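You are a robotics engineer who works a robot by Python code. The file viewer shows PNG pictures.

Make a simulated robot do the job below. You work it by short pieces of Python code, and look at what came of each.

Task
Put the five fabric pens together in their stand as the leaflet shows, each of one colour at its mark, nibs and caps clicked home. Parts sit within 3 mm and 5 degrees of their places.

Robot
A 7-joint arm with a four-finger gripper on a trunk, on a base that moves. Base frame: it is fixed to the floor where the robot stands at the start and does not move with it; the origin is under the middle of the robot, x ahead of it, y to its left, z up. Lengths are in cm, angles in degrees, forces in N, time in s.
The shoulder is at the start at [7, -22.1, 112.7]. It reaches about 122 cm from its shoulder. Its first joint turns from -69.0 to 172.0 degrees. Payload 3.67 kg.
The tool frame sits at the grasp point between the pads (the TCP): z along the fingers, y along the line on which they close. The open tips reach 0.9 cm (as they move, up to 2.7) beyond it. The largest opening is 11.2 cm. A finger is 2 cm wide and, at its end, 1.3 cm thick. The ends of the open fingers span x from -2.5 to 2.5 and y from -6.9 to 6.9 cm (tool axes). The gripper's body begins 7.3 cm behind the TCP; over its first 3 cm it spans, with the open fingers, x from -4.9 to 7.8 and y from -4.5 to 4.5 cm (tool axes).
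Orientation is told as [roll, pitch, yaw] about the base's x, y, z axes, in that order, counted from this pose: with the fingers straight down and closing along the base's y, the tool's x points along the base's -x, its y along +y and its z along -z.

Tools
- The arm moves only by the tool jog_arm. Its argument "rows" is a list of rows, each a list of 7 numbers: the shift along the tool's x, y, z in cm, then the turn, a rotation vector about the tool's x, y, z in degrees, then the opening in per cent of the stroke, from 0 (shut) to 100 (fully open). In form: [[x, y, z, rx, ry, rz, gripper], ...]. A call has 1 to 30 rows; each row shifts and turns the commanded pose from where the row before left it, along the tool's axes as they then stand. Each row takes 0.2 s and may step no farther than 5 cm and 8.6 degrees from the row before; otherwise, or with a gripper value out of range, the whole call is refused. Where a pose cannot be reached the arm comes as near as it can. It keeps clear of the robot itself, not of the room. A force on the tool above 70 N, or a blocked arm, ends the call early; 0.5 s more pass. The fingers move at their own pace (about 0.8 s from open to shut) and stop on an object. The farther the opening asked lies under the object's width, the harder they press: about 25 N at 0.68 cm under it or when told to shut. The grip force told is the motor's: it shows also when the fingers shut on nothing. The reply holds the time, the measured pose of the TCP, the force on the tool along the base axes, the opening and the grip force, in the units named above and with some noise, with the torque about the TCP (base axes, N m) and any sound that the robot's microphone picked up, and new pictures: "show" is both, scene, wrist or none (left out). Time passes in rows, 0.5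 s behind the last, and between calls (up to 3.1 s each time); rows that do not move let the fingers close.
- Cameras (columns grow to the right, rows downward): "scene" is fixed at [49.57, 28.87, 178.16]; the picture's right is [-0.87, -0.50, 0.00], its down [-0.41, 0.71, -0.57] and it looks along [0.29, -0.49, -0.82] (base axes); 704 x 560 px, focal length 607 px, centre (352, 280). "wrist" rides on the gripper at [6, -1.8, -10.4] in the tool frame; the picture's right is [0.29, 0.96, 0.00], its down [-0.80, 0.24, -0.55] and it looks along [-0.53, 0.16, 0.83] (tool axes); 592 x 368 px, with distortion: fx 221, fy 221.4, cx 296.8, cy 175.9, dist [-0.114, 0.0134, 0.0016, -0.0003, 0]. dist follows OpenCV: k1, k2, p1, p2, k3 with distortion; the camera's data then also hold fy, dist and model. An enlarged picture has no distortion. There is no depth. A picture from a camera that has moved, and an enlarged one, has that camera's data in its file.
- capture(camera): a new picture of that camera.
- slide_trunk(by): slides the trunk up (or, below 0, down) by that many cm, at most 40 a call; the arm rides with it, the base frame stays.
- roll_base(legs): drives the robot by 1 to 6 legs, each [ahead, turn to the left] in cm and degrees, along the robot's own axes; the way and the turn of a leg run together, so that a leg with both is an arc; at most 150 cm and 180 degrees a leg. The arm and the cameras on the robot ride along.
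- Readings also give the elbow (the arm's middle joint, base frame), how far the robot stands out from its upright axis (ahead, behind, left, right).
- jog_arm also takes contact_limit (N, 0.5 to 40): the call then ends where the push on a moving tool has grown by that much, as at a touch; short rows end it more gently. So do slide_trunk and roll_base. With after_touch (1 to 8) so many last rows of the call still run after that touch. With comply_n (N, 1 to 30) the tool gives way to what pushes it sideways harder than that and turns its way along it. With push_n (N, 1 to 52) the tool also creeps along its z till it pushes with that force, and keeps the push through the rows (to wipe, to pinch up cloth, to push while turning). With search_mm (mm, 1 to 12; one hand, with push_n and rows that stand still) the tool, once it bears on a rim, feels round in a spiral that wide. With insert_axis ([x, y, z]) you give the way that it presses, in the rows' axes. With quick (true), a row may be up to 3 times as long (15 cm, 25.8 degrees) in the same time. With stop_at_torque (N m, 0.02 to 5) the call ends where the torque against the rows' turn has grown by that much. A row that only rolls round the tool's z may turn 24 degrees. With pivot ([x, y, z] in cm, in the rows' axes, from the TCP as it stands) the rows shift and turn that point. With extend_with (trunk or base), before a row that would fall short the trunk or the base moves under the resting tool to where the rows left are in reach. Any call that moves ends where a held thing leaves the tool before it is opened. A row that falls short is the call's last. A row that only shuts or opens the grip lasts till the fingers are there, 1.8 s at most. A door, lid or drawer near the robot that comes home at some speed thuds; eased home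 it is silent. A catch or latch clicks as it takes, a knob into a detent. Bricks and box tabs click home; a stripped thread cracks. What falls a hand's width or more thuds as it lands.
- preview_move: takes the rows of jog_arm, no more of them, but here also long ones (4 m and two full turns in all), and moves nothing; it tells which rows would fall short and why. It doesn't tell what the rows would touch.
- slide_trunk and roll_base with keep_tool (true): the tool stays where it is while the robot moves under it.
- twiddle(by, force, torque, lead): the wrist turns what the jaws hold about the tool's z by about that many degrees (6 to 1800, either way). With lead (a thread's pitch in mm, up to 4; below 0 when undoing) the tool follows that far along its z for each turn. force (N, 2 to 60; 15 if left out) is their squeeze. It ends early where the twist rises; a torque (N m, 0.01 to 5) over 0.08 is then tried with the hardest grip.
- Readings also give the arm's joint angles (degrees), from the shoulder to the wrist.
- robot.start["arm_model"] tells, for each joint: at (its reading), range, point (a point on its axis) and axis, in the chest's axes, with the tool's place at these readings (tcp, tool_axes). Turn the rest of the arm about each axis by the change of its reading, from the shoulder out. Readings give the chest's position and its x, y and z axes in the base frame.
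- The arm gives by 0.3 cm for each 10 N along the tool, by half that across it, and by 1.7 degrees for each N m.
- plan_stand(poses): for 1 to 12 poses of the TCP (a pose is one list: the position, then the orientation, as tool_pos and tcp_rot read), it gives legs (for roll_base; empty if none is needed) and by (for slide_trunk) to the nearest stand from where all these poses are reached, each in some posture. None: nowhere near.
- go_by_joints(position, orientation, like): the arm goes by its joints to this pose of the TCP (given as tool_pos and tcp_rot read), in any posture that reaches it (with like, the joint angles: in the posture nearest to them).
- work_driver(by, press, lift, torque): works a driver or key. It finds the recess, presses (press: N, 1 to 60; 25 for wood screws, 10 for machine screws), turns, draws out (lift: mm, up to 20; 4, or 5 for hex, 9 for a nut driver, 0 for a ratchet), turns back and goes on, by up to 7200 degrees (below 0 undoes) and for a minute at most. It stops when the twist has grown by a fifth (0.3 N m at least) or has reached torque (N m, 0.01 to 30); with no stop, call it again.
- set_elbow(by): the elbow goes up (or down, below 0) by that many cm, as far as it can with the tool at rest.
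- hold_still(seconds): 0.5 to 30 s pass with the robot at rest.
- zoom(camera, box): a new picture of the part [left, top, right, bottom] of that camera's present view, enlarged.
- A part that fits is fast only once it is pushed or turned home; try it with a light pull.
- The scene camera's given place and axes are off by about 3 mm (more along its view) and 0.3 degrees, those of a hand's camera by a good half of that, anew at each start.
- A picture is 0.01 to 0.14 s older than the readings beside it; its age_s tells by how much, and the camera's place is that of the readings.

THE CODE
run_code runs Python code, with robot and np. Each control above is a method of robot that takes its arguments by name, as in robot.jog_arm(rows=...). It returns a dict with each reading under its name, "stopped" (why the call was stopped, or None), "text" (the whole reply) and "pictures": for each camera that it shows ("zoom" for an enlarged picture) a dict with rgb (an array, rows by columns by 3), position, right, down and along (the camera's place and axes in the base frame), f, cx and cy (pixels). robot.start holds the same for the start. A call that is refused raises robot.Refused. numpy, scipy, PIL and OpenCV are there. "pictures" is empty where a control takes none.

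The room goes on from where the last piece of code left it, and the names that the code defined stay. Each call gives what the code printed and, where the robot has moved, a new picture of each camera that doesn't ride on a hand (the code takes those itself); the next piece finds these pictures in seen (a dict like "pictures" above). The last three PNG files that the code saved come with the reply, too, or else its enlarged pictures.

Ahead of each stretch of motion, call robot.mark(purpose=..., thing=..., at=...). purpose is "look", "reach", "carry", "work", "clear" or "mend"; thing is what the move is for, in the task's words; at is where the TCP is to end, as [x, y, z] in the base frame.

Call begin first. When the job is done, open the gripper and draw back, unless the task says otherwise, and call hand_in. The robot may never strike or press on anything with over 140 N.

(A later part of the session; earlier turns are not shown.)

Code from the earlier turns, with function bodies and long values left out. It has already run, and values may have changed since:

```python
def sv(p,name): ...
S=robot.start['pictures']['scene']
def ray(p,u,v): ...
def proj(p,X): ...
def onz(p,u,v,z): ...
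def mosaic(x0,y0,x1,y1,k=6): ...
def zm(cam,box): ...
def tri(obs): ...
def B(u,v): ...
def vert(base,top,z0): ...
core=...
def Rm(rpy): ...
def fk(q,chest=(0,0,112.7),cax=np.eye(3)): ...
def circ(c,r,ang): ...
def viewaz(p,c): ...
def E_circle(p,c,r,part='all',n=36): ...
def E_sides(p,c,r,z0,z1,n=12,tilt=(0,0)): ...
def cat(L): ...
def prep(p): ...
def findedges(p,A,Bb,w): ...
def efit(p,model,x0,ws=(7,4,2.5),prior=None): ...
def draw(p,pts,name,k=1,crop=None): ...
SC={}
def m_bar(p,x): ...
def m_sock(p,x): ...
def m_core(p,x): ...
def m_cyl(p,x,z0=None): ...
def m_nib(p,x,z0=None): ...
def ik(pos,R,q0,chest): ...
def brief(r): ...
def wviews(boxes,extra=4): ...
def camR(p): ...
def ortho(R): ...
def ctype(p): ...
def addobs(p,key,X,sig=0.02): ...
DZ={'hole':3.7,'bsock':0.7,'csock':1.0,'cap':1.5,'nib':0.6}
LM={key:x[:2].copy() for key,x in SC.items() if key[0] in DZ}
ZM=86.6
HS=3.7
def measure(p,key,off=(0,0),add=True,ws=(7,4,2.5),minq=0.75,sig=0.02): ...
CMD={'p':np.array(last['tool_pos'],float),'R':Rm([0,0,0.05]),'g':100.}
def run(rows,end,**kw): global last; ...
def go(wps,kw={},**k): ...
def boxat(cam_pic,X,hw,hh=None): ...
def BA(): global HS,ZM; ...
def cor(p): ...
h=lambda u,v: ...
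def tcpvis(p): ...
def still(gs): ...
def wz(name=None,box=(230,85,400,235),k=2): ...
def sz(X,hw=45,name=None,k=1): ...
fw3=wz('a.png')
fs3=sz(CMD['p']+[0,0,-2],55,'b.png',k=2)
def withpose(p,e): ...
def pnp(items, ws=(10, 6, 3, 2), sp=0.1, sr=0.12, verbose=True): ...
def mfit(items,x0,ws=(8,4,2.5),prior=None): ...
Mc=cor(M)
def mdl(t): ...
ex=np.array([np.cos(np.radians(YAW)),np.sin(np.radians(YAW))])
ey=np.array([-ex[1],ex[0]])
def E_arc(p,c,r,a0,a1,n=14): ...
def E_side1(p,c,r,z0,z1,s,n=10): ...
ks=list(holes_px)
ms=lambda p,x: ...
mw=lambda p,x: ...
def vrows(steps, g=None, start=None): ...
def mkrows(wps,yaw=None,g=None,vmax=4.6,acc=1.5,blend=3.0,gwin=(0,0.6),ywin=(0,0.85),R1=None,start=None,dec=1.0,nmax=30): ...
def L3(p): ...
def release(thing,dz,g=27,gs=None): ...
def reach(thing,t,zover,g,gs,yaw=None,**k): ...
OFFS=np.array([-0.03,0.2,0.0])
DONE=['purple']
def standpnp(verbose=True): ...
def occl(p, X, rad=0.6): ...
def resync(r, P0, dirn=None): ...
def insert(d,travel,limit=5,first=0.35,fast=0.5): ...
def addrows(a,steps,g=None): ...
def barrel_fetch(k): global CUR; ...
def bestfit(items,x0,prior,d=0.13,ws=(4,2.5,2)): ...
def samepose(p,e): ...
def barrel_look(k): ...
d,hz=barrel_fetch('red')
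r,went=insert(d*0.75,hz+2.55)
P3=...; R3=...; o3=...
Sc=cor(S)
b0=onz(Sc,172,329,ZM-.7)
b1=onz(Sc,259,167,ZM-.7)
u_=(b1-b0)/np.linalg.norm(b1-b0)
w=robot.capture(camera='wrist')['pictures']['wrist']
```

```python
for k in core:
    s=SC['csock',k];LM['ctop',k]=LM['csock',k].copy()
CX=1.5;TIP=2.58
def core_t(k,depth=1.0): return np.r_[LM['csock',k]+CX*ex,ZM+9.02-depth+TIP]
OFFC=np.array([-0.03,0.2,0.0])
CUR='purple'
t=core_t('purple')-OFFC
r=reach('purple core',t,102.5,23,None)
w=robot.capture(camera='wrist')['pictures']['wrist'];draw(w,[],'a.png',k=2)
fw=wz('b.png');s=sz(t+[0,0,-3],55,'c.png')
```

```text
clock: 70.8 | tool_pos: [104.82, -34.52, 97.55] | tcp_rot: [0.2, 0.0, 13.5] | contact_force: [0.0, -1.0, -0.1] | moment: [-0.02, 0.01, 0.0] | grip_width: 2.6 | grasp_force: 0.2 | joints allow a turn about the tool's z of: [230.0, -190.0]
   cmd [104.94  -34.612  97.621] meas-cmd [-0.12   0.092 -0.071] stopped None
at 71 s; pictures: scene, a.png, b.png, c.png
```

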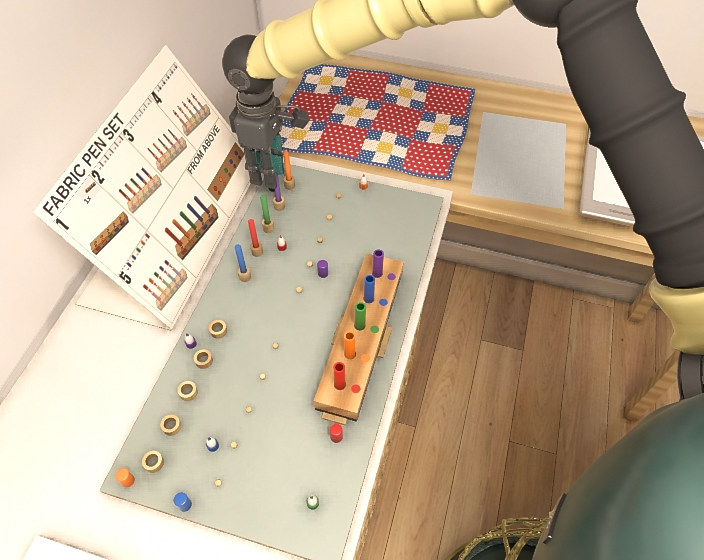

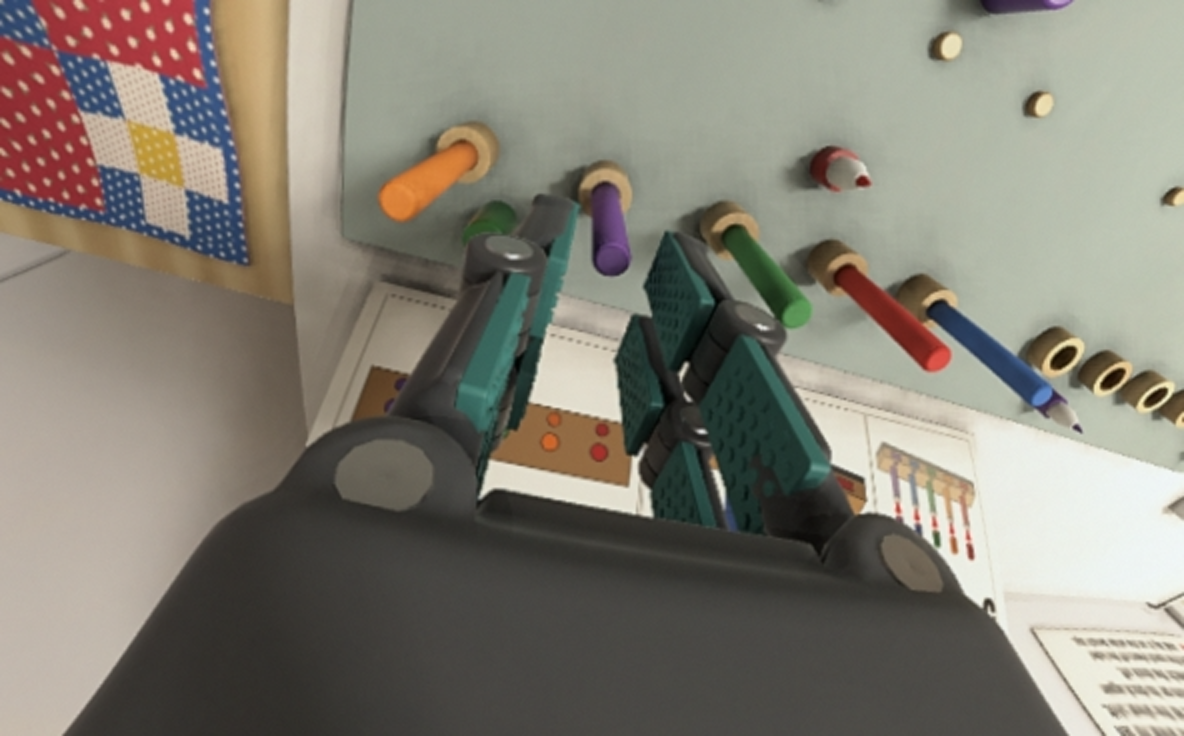

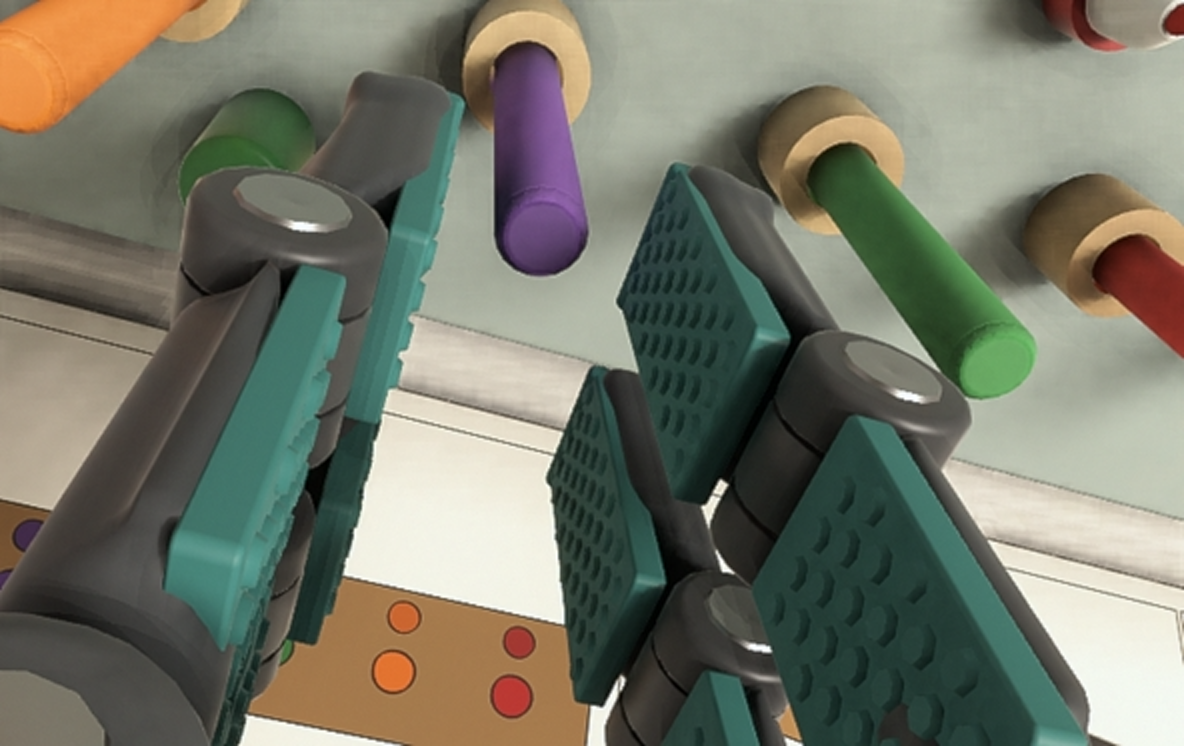

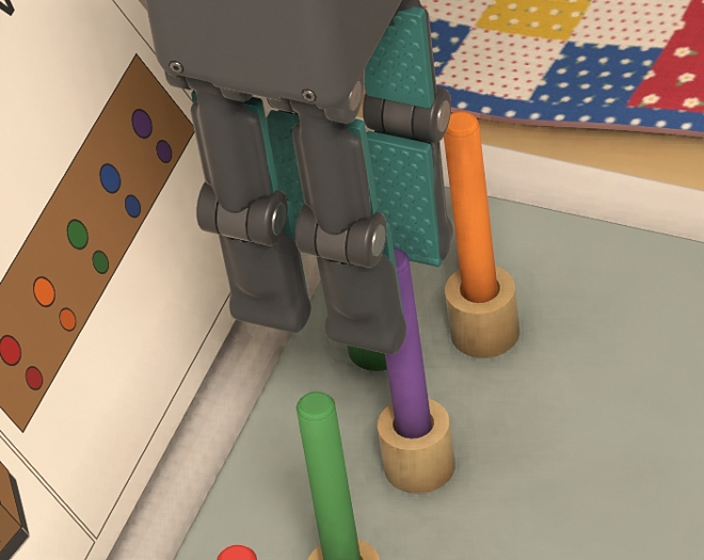

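```python
def autopnp(keys,zf=None,verbose=True,hw=50):
    w=robot.capture(camera='wrist')['pictures']['wrist'];wc=cor(w);items=[];used=[]
    for key in keys:
        X=np.r_[LM[key],ZM+(HS if key[0] in('hole','dot') else DZ[key[0]])];u,v=proj(wc,X)[0]
        if np.dot(X-wc['position'],wc['along'])>0.45*np.linalg.norm(X-wc['position']) and 20<u<572 and 14<v<205 and not occl(wc,X): items.append((zm('wrist',boxat(w,X,hw)),[key]));used.append(key)
    if verbose: print([a[0]+':'+a[1][:3] for a in used])
    return pnp(items,verbose=verbose,ws=(14,8,4,2))
o,P,R,pp=autopnp([('csock',k) for k in ks]+[('nib','red'),('bsock','green'),('bsock','red')])
f2=samepose(fw,o[0])
mc=lambda p,x:cat([E_circle(p,x,.555,'far'),E_sides(p,x,.555,x[2]-5.5,x[2]-.2,14)])
x,q=mfit([(f2,mc)],np.r_[LM['csock','purple'],ZM+8.95],prior=[.3,.3,.3]);print(x,q,x[:2]-LM['csock','purple'],'in tool',R.T@(x-P))
x,q=mfit([(f2,mdl('cap'))],LM['cap','green']+[.42,-.38],ws=(10,5,3));print('green cap wrist',x,q)
x,q=mfit([(Mc,mdl('cap'))],LM['cap','green']+[.42,-.38],ws=(4,2));print('green cap scene',x,q);LM['cap','green']=x
draw(f2,np.vstack([mdl('cap')(f2,x)[0]]),'a.png')
s=sz(np.r_[LM['nib','purple'],ZM+1],40);prep(s);s=cor(s);x,q=mfit([(s,mdl('nib'))],LM['nib','purple']+[.33,-.36]);print('purple nib',x,q);LM['nib','purple']=x
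pts=[]
for k in ks:
    s=sz(np.r_[LM['hole',k],ZM+7],55);prep(s);s=cor(s)
    mm=lambda p,x:cat([E_circle(p,x[:3],.622),E_circle(p,x[:3],.89,'far'),E_sides(p,x[:3],.89,ZM+HS+.3,x[2]-.2,16,tilt=x[3:5])])
    x,q=mfit([(s,mm)],np.r_[LM['hole',k],96.55,0,0],ws=(8,5,3,2),prior=[1,1,.005,.1,.1]);print(k,x,q,x[:2]-LM['hole',k]);LM['stop',k]=x[:2]
draw(s,mm(s,x)[0],'b.png')
```

```text
['csock:pur', 'csock:blu', 'csock:gre', 'csock:ora', 'csock:red', 'nib:red', 'bsock:gre', 'bsock:red']
pnp e [-0.124  0.068  0.125 -0.086  0.084  0.008] med 0.2 inl 364 / 402 | tcp [104.91 -34.31  97.55] off [-0.03   0.302 -0.072] rot err [0.092 0.009 0.195]
[103.457 -34.761  95.944] [1.0] [ 0.006 -0.002] in tool [ 1.519 -0.1    1.606]
green cap wrist [107.424 -38.309] [0.4]
green cap scene [107.424 -38.321] [0.48]
purple nib [98.866 -1.18 ] [0.94]
purple [ 77.399 -27.832  96.55    0.078  -0.166] [0.94] [-0.041  0.03 ]
blue [ 76.107 -22.414  96.55    0.05   -0.102] [0.94] [-0.01  -0.004]
green [ 74.755 -16.993  96.55   -0.      0.001] [0.94] [-0.042 -0.028]
orange [ 73.544 -11.494  96.55    0.044  -0.077] [1.0] [0.068 0.027]
red [72.19  -6.081 96.55   0.035 -0.056] [0.97] [ 0.039 -0.014]
at 71 s; pictures: a.png, b.png
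```

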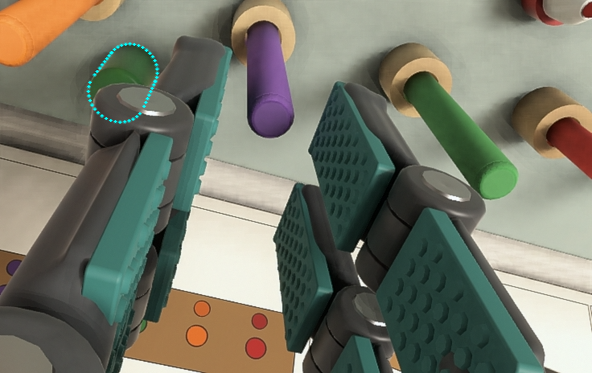

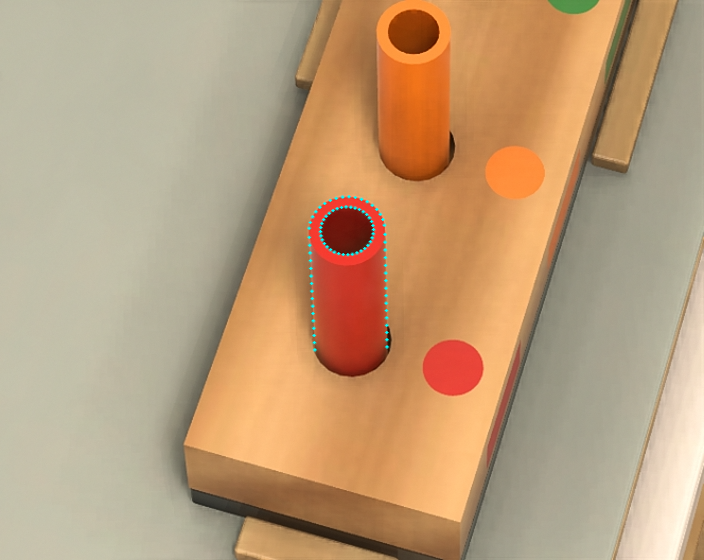

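```python
DZ['stop']=96.55-ZM
_mdl2=mdl
def mdl(t):
    if t=='stop': return lambda p,x:cat([E_circle(p,[x[0],x[1],96.55],.622),E_circle(p,[x[0],x[1],96.55],.895,'far')])
    return _mdl2(t)
rows,end=vrows([[*(-0.07*ey),0]],g=16);rows+=still([5,5]);end['g']=5
r=run(rows,end)
assert 0.85<r['grip_width']<1.25
def core_carry(k):
    robot.mark(purpose='carry',thing=k+' core',at=L3([*(LM['stop',k]+CX*ex),99.3]))
    t=np.r_[LM['stop',k]+CX*ex,107.75]-OFFS;p0=CMD['p']
    run(*addrows(mkrows([[p0[0],p0[1],109.0],t+[0,0,2.6],t+[0,0,.4]],blend=[(8,6),(5,1.5)]),[[0,0,-.25],[0,0,-.15]]))
OFFS=np.array([-0.08,0.16,0.0])
core_carry('purple')
fw=wz('a.png');s=sz(np.r_[LM['stop','purple'],100],55,'b.png',k=2)
```

```text
clock: 72.1 | tool_pos: [104.99, -34.67, 97.64] | tcp_rot: [0.2, 0.0, 13.5] | contact_force: [-0.1, -0.1, 1.1] | mean force: [0.01, 0.42, 0.51] | moment: [0.05, 0.03, 0.0] | grip_width: 1.1 | grasp_force: 14.6 | joints allow a turn about the tool's z of: [230.0, -190.0]
   cmd [104.956 -34.68   97.621] meas-cmd [0.034 0.01  0.019] stopped None
clock: 75.3 | tool_pos: [78.84, -27.68, 107.81] | tcp_rot: [0.1, 0.0, 13.5] | contact_force: [0.8, -0.6, 0.0] | moment: [-0.02, 0.0, 0.02] | grip_width: 1.1 | grasp_force: 14.4 | joints allow a turn about the tool's z of: [150.0, -210.0]
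   cmd [ 78.939 -27.645 107.75 ] meas-cmd [-0.099 -0.035  0.06 ] stopped None
at 75 s; pictures: scene, a.png, b.png
```

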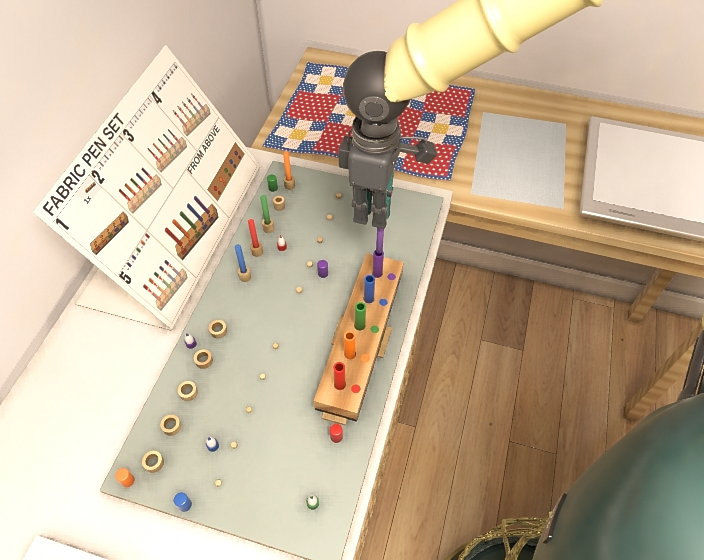

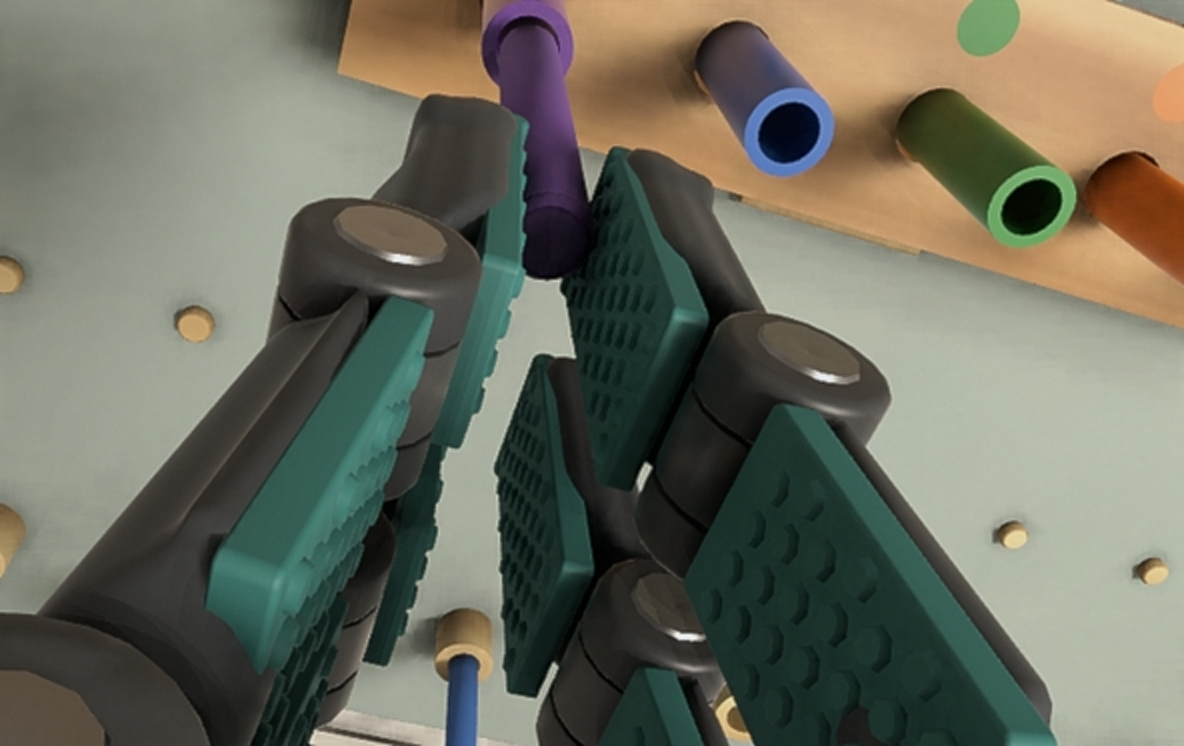

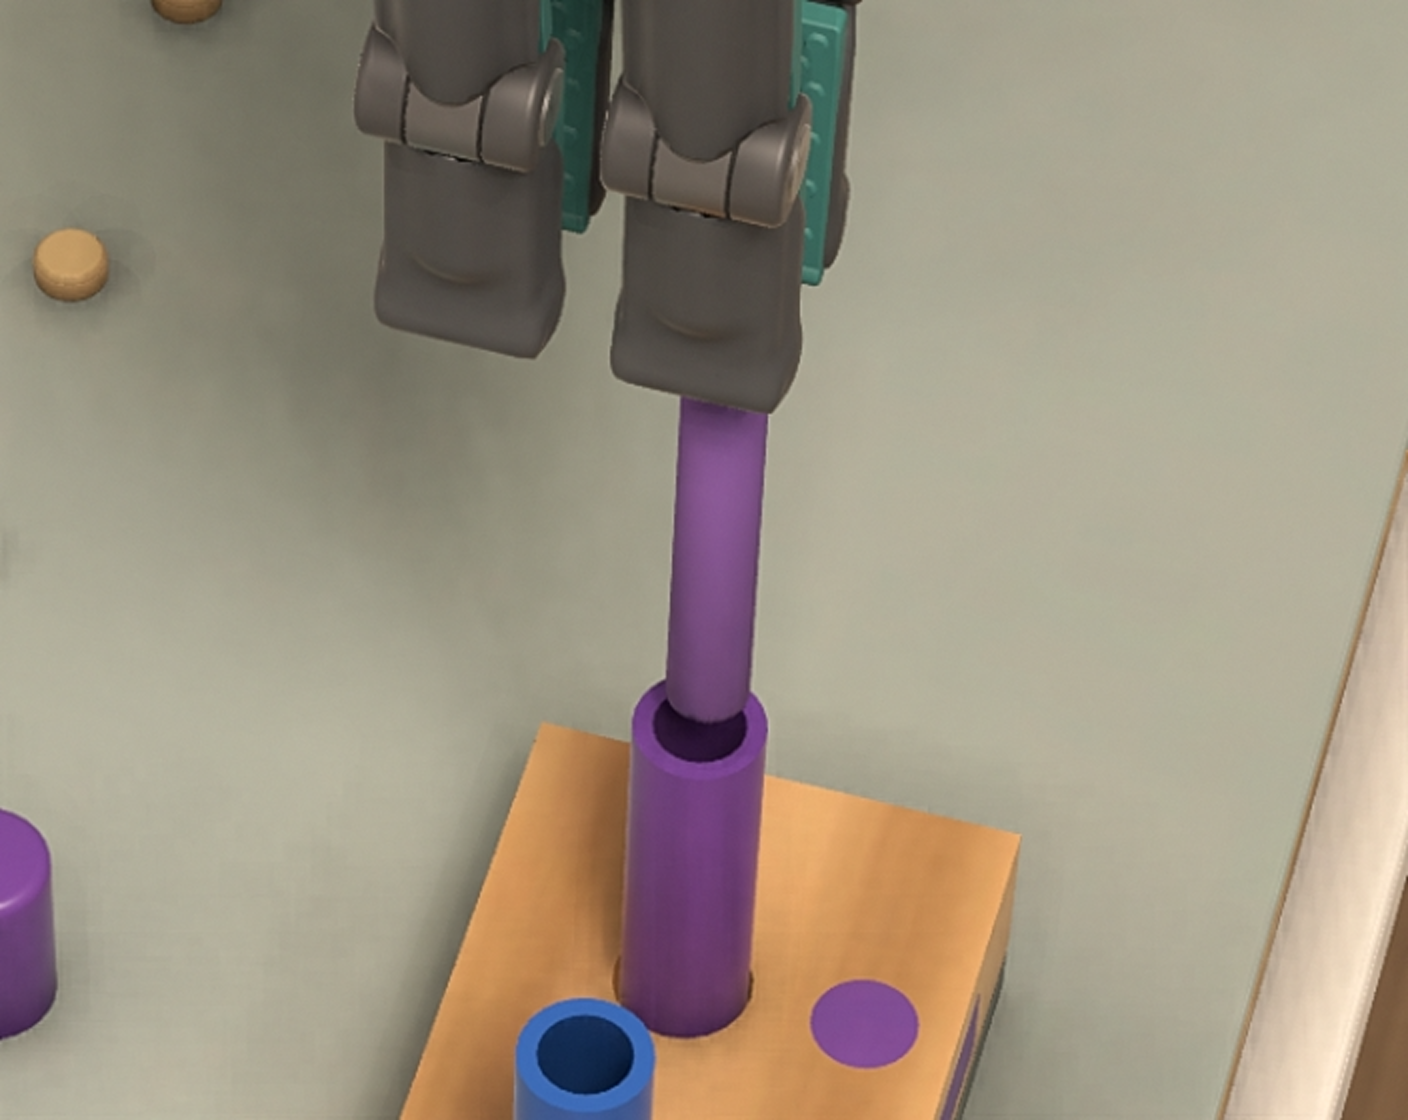

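```python
def core_look(k):
    o,P,R,pp=autopnp([('dot',j) for j in ks if j!='orange']+[('stop',j) for j in ks if j!=k and j not in CDONE]+[('nib','orange'),('cap','red'),('nib','green')],verbose=False)
    print('tcp',P,'off',P-CMD['p'])
    m_=LM['stop',k];w=robot.capture(camera='wrist')['pictures']['wrist']
    fw=samepose(zm('wrist',boxat(w,np.r_[m_,99],50)),o[0]);s=sz(np.r_[m_,99],55);prep(s);s=cor(s)
    # mouth
    mo_s=lambda p,x:cat([E_arc(p,x,.622,-100,100),E_arc(p,x,.89,-110,110),E_sides(p,x,.89,x[2]-2,x[2]-.1,6)])
    mo_w=lambda p,x:cat([E_arc(p,x,.622,-90,90),E_arc(p,x,.895,-125,125,24)])
    xm,qm=mfit([(s,mo_s),(fw,mo_w)],np.r_[m_,96.55],ws=(4,2.5,2),prior=[.1,.1,.03])
    c_s=lambda p,x:cat([E_circle(p,x[:3],.555,'near',24),E_sides(p,x[:3],.555,x[2]+.2,x[2]+5,14,tilt=x[3:5])])
    c_w=lambda p,x:cat([E_circle(p,x[:3],.555,'near',24),E_sides(p,x[:3],.555,x[2]+.2,x[2]+3.5,14,tilt=x[3:5])])
    x,q=bestfit([(s,c_s),(fw,c_w)],np.r_[P+R@[CX,0,10.42],0,0],prior=[1,1,.15,.03,.03],ws=(5,3,2))
    print('mouth',xm,qm,'core',q,'rel',x[:3]-xm,'tilt',np.degrees(x[3:5]),'in tool',R.T@(x[:3]-P))
    draw(s,np.vstack([c_s(s,x)[0],mo_s(s,xm)[0]]),'a.png',k=2,crop=(230,150,480,480));draw(fw,np.vstack([c_w(fw,x)[0],mo_w(fw,xm)[0]]),'b.png',k=2,crop=(150,40,440,373))
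    return xm[:2]-x[:2],x[2]-xm[2],P,x
CDONE=[]
d,hz,P,xc=core_look('purple')
```

```text
tcp [ 78.785 -27.491 107.757] off [-0.153  0.154  0.007]
mouth [ 77.396 -27.831  96.547] [0.97, 0.97] core [1.0, 0.88] rel [-0.066 -0.029  0.813] tilt [-0.003  0.137] in tool [ 1.509 -0.014 10.396]
at 75 s; pictures: a.png, b.png
```

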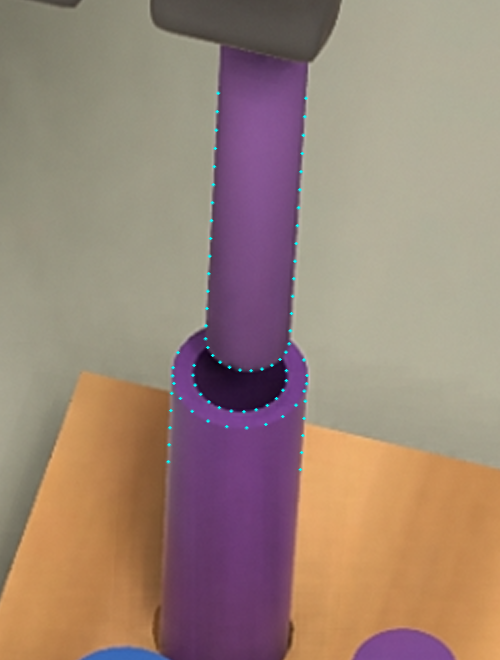

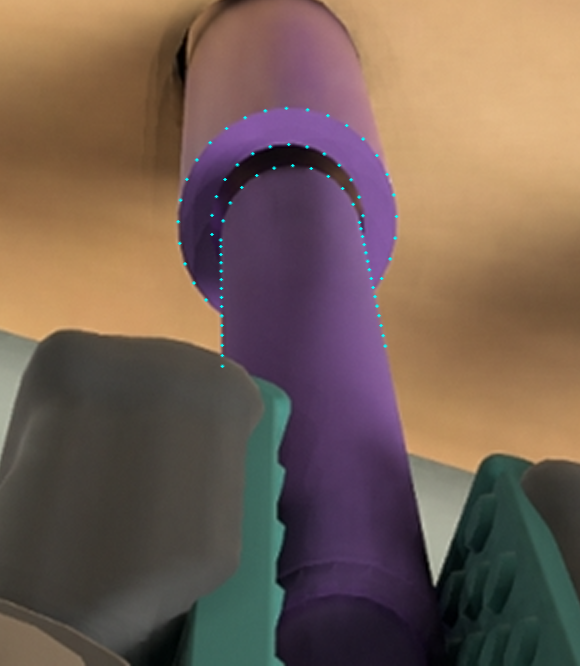

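```python
def core_insert(d,P,zend=99.25,limit=3):
    travel=P[2]-zend
    steps=[[d[0],d[1],-.3],[0,0,-.35],[0,0,-.35]];rem=travel-1.0-.6
    n=int(np.ceil(rem/.5));steps+=[[0,0,-rem/n]]*n+[[0,0,-.3],[0,0,-.2],[0,0,-.1]]
    z0=CMD['p'][2]
    r=run(*vrows(steps),contact_limit=limit);resync(r,None)
    print('   went',round(z0-r['tool_pos'][2],2),'of',round(travel,2))
    return r,travel-(z0-r['tool_pos'][2])
r,short=core_insert(d*.75,P)
fw=wz('a.png');s=sz(np.r_[LM['stop','purple'],97],55,'b.png',k=1)
```

```text
clock: 79.6 | tool_pos: [78.97, -27.76, 99.29] | tcp_rot: [0.0, -0.1, 13.5] | contact_force: [1.1, -0.3, -0.6] | moment: [0.01, -0.02, 0.02] | grip_width: 1.1 | grasp_force: 14.9 | joints allow a turn about the tool's z of: [160.0, -210.0]
   cmd [ 78.988 -27.623  99.243] meas-cmd [-0.018 -0.137  0.047] stopped None
   went 8.46 of 8.51
at 80 s; pictures: scene, a.png, b.png
```

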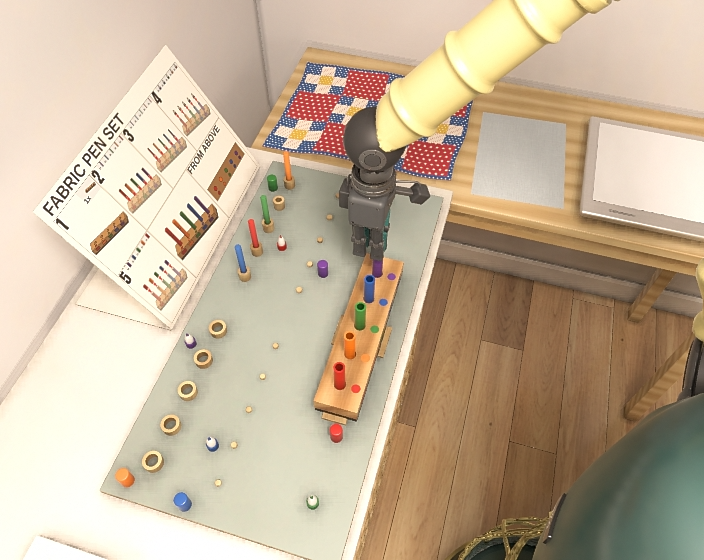

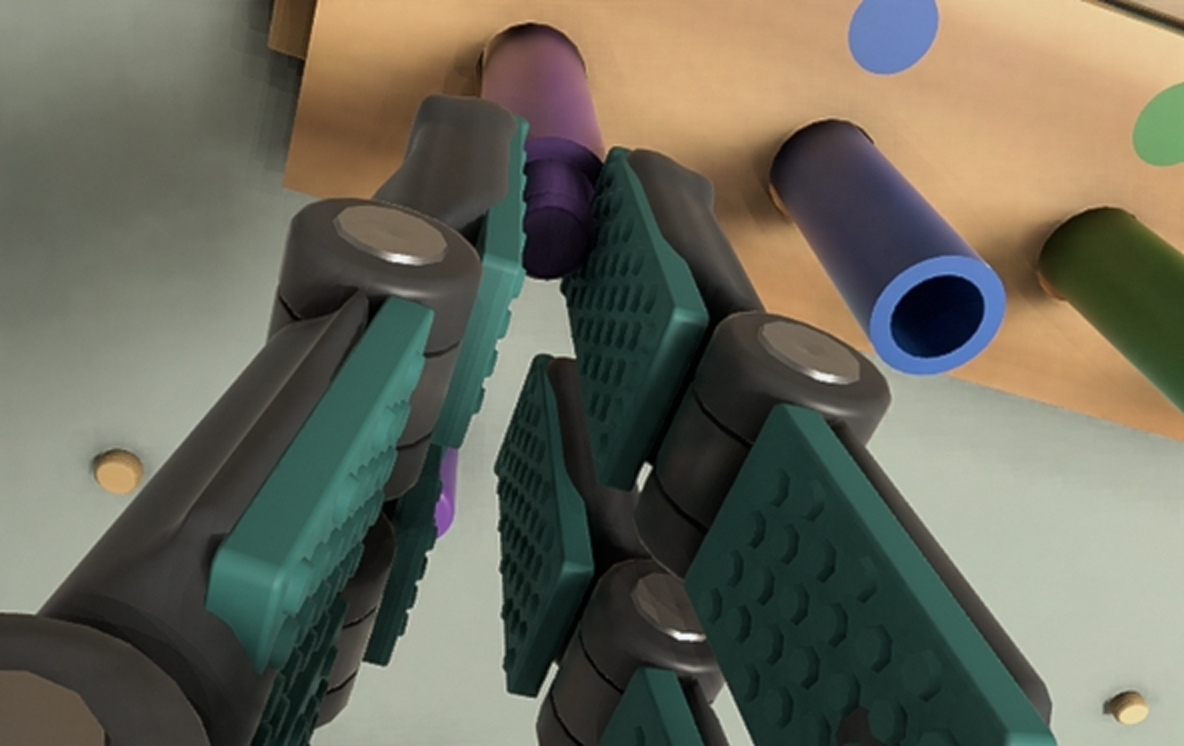

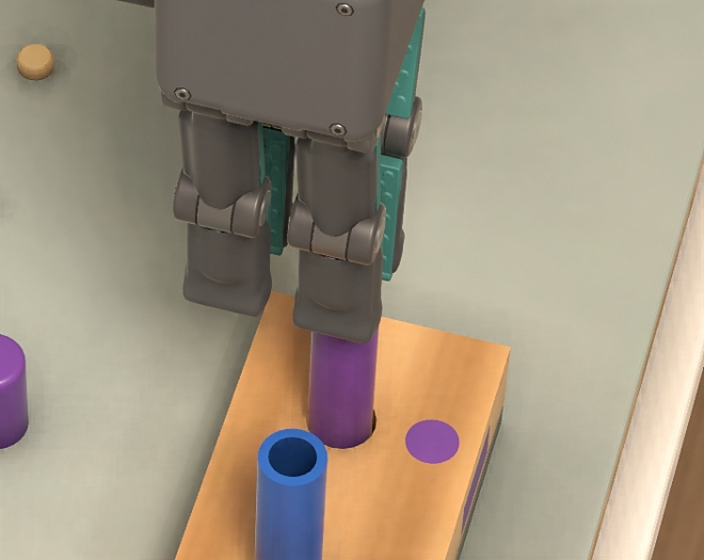

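```python
release('purple core',2.4,g=23,gs=[14,23])
CDONE.append('purple')
def core_check(k):
    o,P,R,pp=autopnp([('dot',j) for j in ks if j!='orange']+[('stop',j) for j in ks if j not in CDONE],verbose=False)
    w=robot.capture(camera='wrist')['pictures']['wrist'];fw=samepose(zm('wrist',boxat(w,np.r_[LM['stop',k],97],50)),o[0])
    xm,qm=mfit([(fw,lambda p,x:cat([E_arc(p,x,.895,-100,100,24)]))],np.r_[LM['stop',k],96.55],ws=(10,5,2),prior=[.2,.2,.005])
    x,q=mfit([(fw,lambda p,x:cat([E_circle(p,x,.555,'far')]))],np.r_[xm[:2],97.3],ws=(14,7,3),prior=[.005,.05,.5]);print(k,'mouth',xm,qm,'core top',x,q)
    draw(fw,np.vstack([E_circle(fw,x,.555,'far')[0],E_arc(fw,xm,.895,-100,100,24)[0]]),'c.png')
core_check('purple')
OFFC=np.array([-0.03,0.26,-0.05])
def core_fetch(k,depth=1.0):
    r=reach(k+' core',core_t(k,depth)-OFFC,102.5,23,[14,5,5])
    assert 0.9<r['grip_width']<1.25
    core_carry(k)
    return core_look(k)
OFFS=np.array([-0.11,0.16,0.0])
d,hz,P,xc=core_fetch('blue',0.9)
```

```text
clock: 81.5 | tool_pos: [78.83, -27.49, 101.68] | tcp_rot: [0.1, -0.1, 13.5] | contact_force: [0.8, 0.3, 0.1] | moment: [-0.01, -0.02, -0.01] | grip_width: 2.52 | grasp_force: 0.1 | joints allow a turn about the tool's z of: [160.0, -210.0]
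   cmd [ 78.988 -27.623 101.643] meas-cmd [-0.158  0.133  0.037] stopped None
purple mouth [ 77.455 -27.823  96.549] [1.0] core top [ 77.455 -27.799  97.423] [0.39]
clock: 85.7 | tool_pos: [100.57, -17.22, 97.79] | tcp_rot: [0.1, 0.0, 13.5] | contact_force: [0.1, 0.2, 0.9] | mean force: [0.09, -0.15, 0.77] | moment: [-0.05, -0.02, 0.02] | grip_width: 1.12 | grasp_force: 14.5 | joints allow a turn about the tool's z of: [150.0, -200.0]
   cmd [100.698 -17.157  97.771] meas-cmd [-0.128 -0.063  0.019] stopped None
clock: 88.8 | tool_pos: [77.79, -22.41, 107.75] | tcp_rot: [0.1, 0.0, 13.5] | contact_force: [0.4, -0.8, -0.4] | moment: [0.01, 0.03, -0.02] | grip_width: 1.12 | grasp_force: 14.3 | joints allow a turn about the tool's z of: [140.0, -220.0]
   cmd [ 77.676 -22.226 107.75 ] meas-cmd [ 0.114 -0.184  0.   ] stopped None
tcp [ 77.631 -22.119 107.741] off [-0.045  0.107 -0.009]
mouth [ 76.103 -22.408  96.547] [0.97, 1.0] core [1.0, 0.9] rel [0.098 0.004 0.602] tilt [ 0.483 -0.279] in tool [ 1.445  0.054 10.593]
at 89 s; pictures: scene, c.png, a.png, b.png
```

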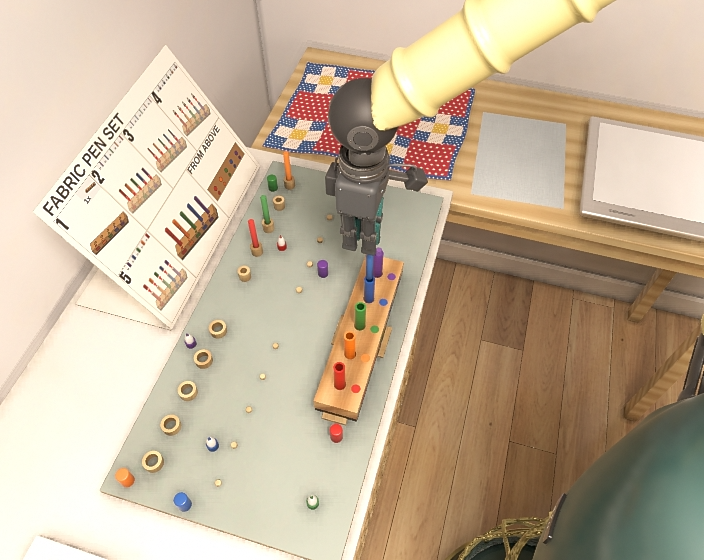

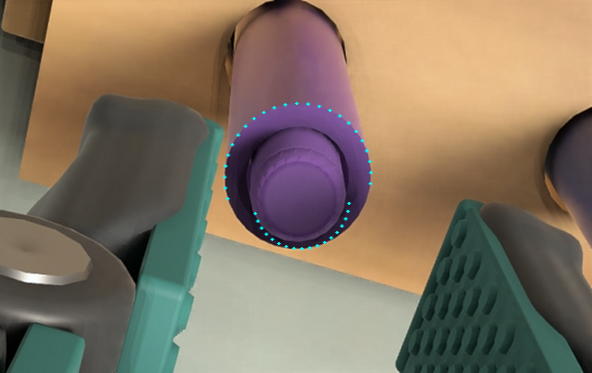

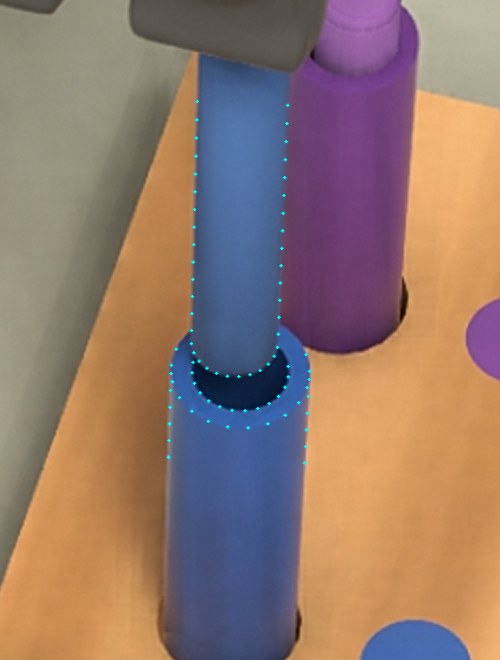

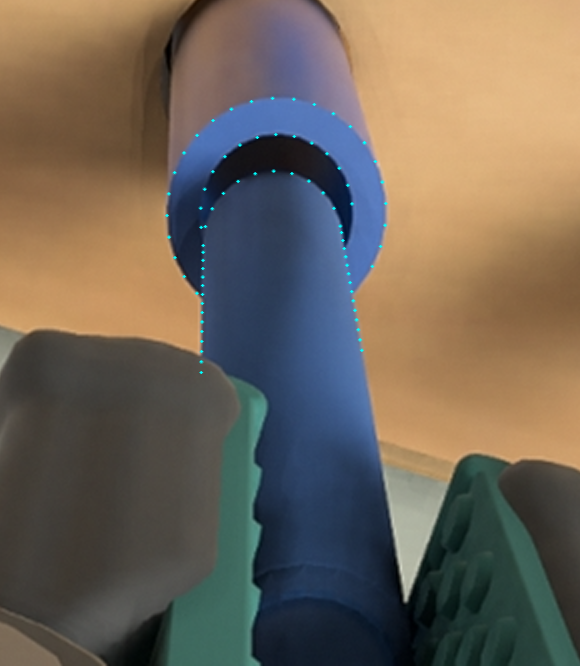

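```python
r,short=core_insert(d*.8,P)
assert short<0.3
release('blue core',2.4,g=23,gs=[14,23]);CDONE.append('blue')
d,hz,P,xc=core_fetch('green',0.95)
```

```text
clock: 93.5 | tool_pos: [77.68, -22.29, 99.38] | tcp_rot: [0.1, 0.0, 13.5] | contact_force: [0.2, -0.3, 0.8] | moment: [-0.03, 0.02, -0.01] | grip_width: 1.12 | grasp_force: 14.0 | joints allow a turn about the tool's z of: [150.0, -220.0] | stopped in row 20: the force on the tool changed by as much as was asked; the commanded pose now lies on the row's line, as far along as the tool got
   cmd [ 77.597 -22.23   99.259] meas-cmd [ 0.083 -0.06   0.121] stopped stopped in row 20: the force on the tool changed by as much as was asked; the commanded pose now lies on the row's line, as far along as the tool got
   went 8.37 of 8.49
clock: 95.3 | tool_pos: [77.62, -22.34, 101.82] | tcp_rot: [0.2, 0.0, 13.5] | contact_force: [0.5, -0.3, 0.2] | moment: [0.02, -0.01, 0.02] | grip_width: 2.53 | grasp_force: 0.0 | joints allow a turn about the tool's z of: [140.0, -220.0]
   cmd [ 77.597 -22.23  101.76 ] meas-cmd [ 0.023 -0.11   0.06 ] stopped None
clock: 99.8 | tool_pos: [103.5, -28.98, 97.71] | tcp_rot: [-0.1, -0.1, 13.5] | contact_force: [-0.3, 0.7, -0.4] | mean force: [-0.03, -0.08, -0.09] | moment: [0.03, 0.04, 0.01] | grip_width: 1.12 | grasp_force: 14.0 | joints allow a turn about the tool's z of: [220.0, -190.0]
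   cmd [103.526 -28.835  97.721] meas-cmd [-0.026 -0.145 -0.011] stopped None
clock: 103.1 | tool_pos: [76.31, -16.85, 107.64] | tcp_rot: [-0.1, 0.1, 13.5] | contact_force: [-0.4, 0.2, -0.7] | moment: [-0.01, 0.0, -0.05] | grip_width: 1.12 | grasp_force: 13.7 | joints allow a turn about the tool's z of: [130.0, -220.0]
   cmd [ 76.324 -16.806 107.75 ] meas-cmd [-0.014 -0.044 -0.11 ] stopped None
tcp [ 76.206 -16.685 107.69 ] off [-0.118  0.121 -0.06 ]
mouth [ 74.751 -16.992  96.544] [0.95, 1.0] core [0.95, 0.75] rel [-0.004  0.045  0.684] tilt [ 0.68  -0.527] in tool [ 1.452  0.112 10.466]
at 103 s; pictures: scene, a.png, b.png
```

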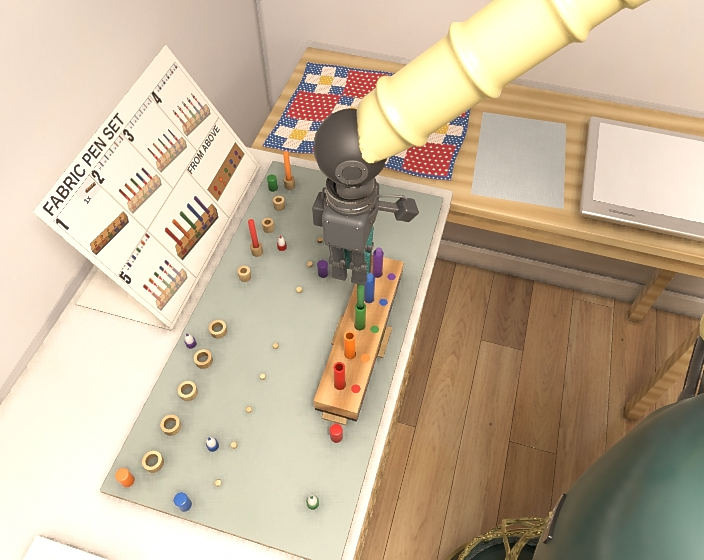

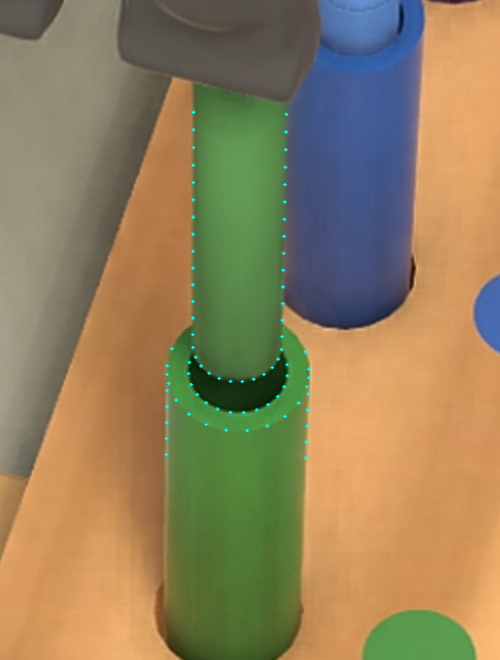

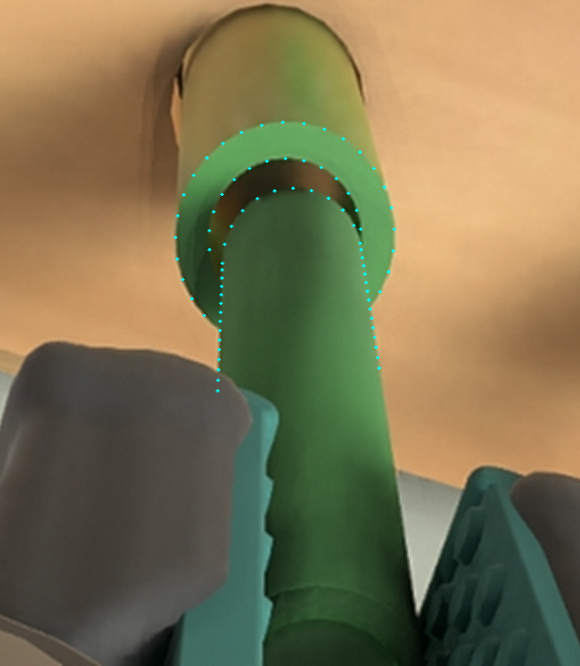

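```python
r,short=core_insert(d*.8,P,zend=99.2)
assert short<0.3
release('green core',2.4,g=23,gs=[14,23]);CDONE.append('green')
d,hz,P,xc=core_fetch('orange',0.92)
```

```text
clock: 107.8 | tool_pos: [76.46, -16.82, 99.41] | tcp_rot: [-0.2, 0.1, 13.5] | contact_force: [0.8, 0.3, 1.5] | moment: [0.0, 0.04, 0.0] | grip_width: 1.12 | grasp_force: 14.2 | joints allow a turn about the tool's z of: [130.0, -220.0] | stopped in row 20: the force on the tool changed by as much as was asked; the commanded pose now lies on the row's line, as far along as the tool got
   cmd [ 76.327 -16.842  99.26 ] meas-cmd [0.133 0.022 0.15 ] stopped stopped in row 20: the force on the tool changed by as much as was asked; the commanded pose now lies on the row's line, as far along as the tool got
   went 8.34 of 8.49
clock: 109.6 | tool_pos: [76.3, -16.95, 101.82] | tcp_rot: [0.0, 0.1, 13.5] | contact_force: [0.5, -0.2, 0.6] | moment: [0.0, -0.02, 0.03] | grip_width: 2.61 | grasp_force: 0.0 | joints allow a turn about the tool's z of: [130.0, -220.0]
   cmd [ 76.327 -16.842 101.79 ] meas-cmd [-0.027 -0.108  0.03 ] stopped None
clock: 113.7 | tool_pos: [106.45, -40.51, 97.55] | tcp_rot: [0.0, 0.2, 13.5] | contact_force: [0.3, -0.1, 1.8] | mean force: [0.03, -0.3, 1.06] | moment: [-0.06, -0.01, 0.03] | grip_width: 1.12 | grasp_force: 16.5 | joints allow a turn about the tool's z of: [230.0, -180.0]
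   cmd [106.358 -40.514  97.751] meas-cmd [ 0.092  0.004 -0.201] stopped None
clock: 117.6 | tool_pos: [75.09, -11.48, 107.55] | tcp_rot: [0.0, 0.1, 13.5] | contact_force: [0.2, 0.3, 0.3] | moment: [0.0, 0.02, 0.01] | grip_width: 1.12 | grasp_force: 16.6 | joints allow a turn about the tool's z of: [100.0, -230.0]
   cmd [ 75.113 -11.306 107.75 ] meas-cmd [-0.023 -0.174 -0.2  ] stopped None
tcp [ 74.912 -11.179 107.524] off [-0.201  0.127 -0.226]
mouth [ 73.539 -11.484  96.553] [0.97, 0.82] core [0.95, 0.72] rel [-0.185  0.104  0.695] tilt [ 0.106 -1.341] in tool [ 1.535  0.171 10.28 ]
at 118 s; pictures: scene, a.png, b.png
```

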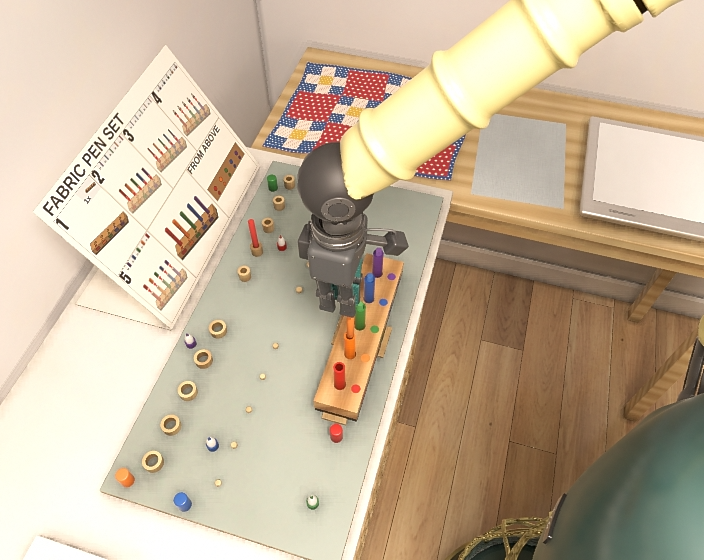

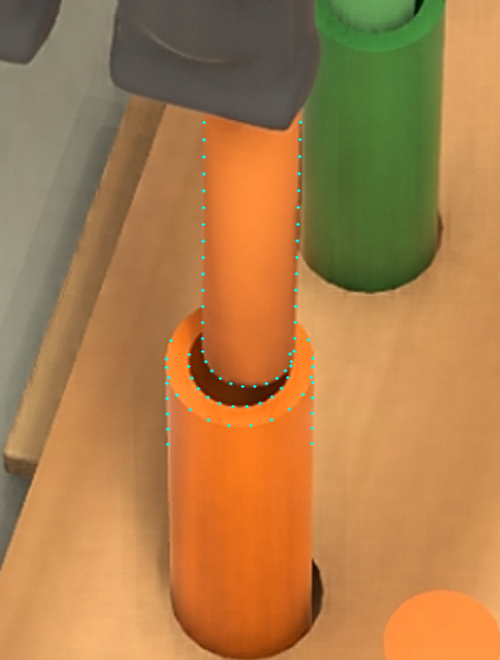

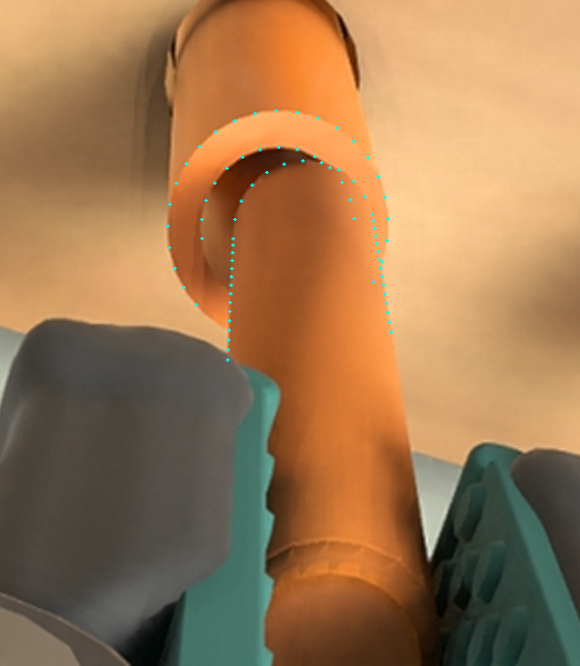

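```python
CMD['p'][2]-=0.2
def core_insert(d,P,tilt=(0,0),zend=99.25,limit=3):
    travel=P[2]-zend;tl=np.array(tilt)*0.8
    steps=[[d[0],d[1],-.25],[0,0,-.3],[0,0,-.35]];rem=travel-.9-.6
    n=int(np.ceil(rem/.5));steps+=[[*(-tl*rem/n),-rem/n]]*n+[[0,0,-.3],[0,0,-.2],[0,0,-.1]]
    z0=CMD['p'][2]
    r=run(*vrows(steps),contact_limit=limit);resync(r,None)
    print('   went',round(z0-r['tool_pos'][2],2),'of',round(travel,2))
    return r,travel-(z0-r['tool_pos'][2])
r,short=core_insert(d*.85,P,xc[3:5],zend=99.22)
assert short<0.3
release('orange core',2.4,g=23,gs=[14,23]);CDONE.append('orange')
d,hz,P,xc=core_fetch('red',0.92)
```

```text
clock: 122.5 | tool_pos: [75.26, -11.46, 99.29] | tcp_rot: [0.0, 0.1, 13.5] | contact_force: [-0.1, 0.0, 0.3] | moment: [-0.01, -0.02, 0.0] | grip_width: 1.12 | grasp_force: 16.6 | joints allow a turn about the tool's z of: [110.0, -230.0] | stopped in row 20: the force on the tool changed by as much as was asked; the commanded pose now lies on the row's line, as far along as the tool got
   cmd [ 75.26  -11.267  99.246] meas-cmd [-0.    -0.193  0.044] stopped stopped in row 20: the force on the tool changed by as much as was asked; the commanded pose now lies on the row's line, as far along as the tool got
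   went 8.26 of 8.3
clock: 124.2 | tool_pos: [75.24, -11.3, 101.58] | tcp_rot: [0.3, 0.1, 13.4] | contact_force: [-0.4, -0.8, 0.9] | moment: [-0.04, 0.0, 0.01] | grip_width: 2.61 | grasp_force: 0.1 | joints allow a turn about the tool's z of: [110.0, -230.0]
   cmd [ 75.26  -11.267 101.67 ] meas-cmd [-0.02  -0.033 -0.09 ] stopped None
clock: 127.9 | tool_pos: [102.2, -22.95, 97.8] | tcp_rot: [0.4, 0.1, 13.4] | contact_force: [0.4, -1.1, 0.7] | mean force: [-0.14, 0.27, -0.01] | moment: [0.01, -0.01, 0.04] | grip_width: 1.13 | grasp_force: 17.6 | joints allow a turn about the tool's z of: [190.0, -200.0]
   cmd [102.11  -22.994  97.751] meas-cmd [0.09  0.044 0.049] stopped None
clock: 131.6 | tool_pos: [73.62, -5.82, 107.65] | tcp_rot: [0.1, 0.0, 13.5] | contact_force: [0.6, 0.4, -0.7] | moment: [-0.04, 0.0, -0.02] | grip_width: 1.13 | grasp_force: 17.0 | joints allow a turn about the tool's z of: [80.0, -240.0]
   cmd [ 73.76   -5.894 107.75 ] meas-cmd [-0.14   0.074 -0.1  ] stopped None
tcp [ 73.562  -5.631 107.708] off [-0.197  0.263 -0.042]
mouth [72.165 -6.057 96.588] [0.95, 0.97] core [0.97, 0.7] rel [0.013 0.052 0.642] tilt [-0.72   0.079] in tool [ 1.424 -0.012 10.479]
at 132 s; pictures: scene, a.png, b.png
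```

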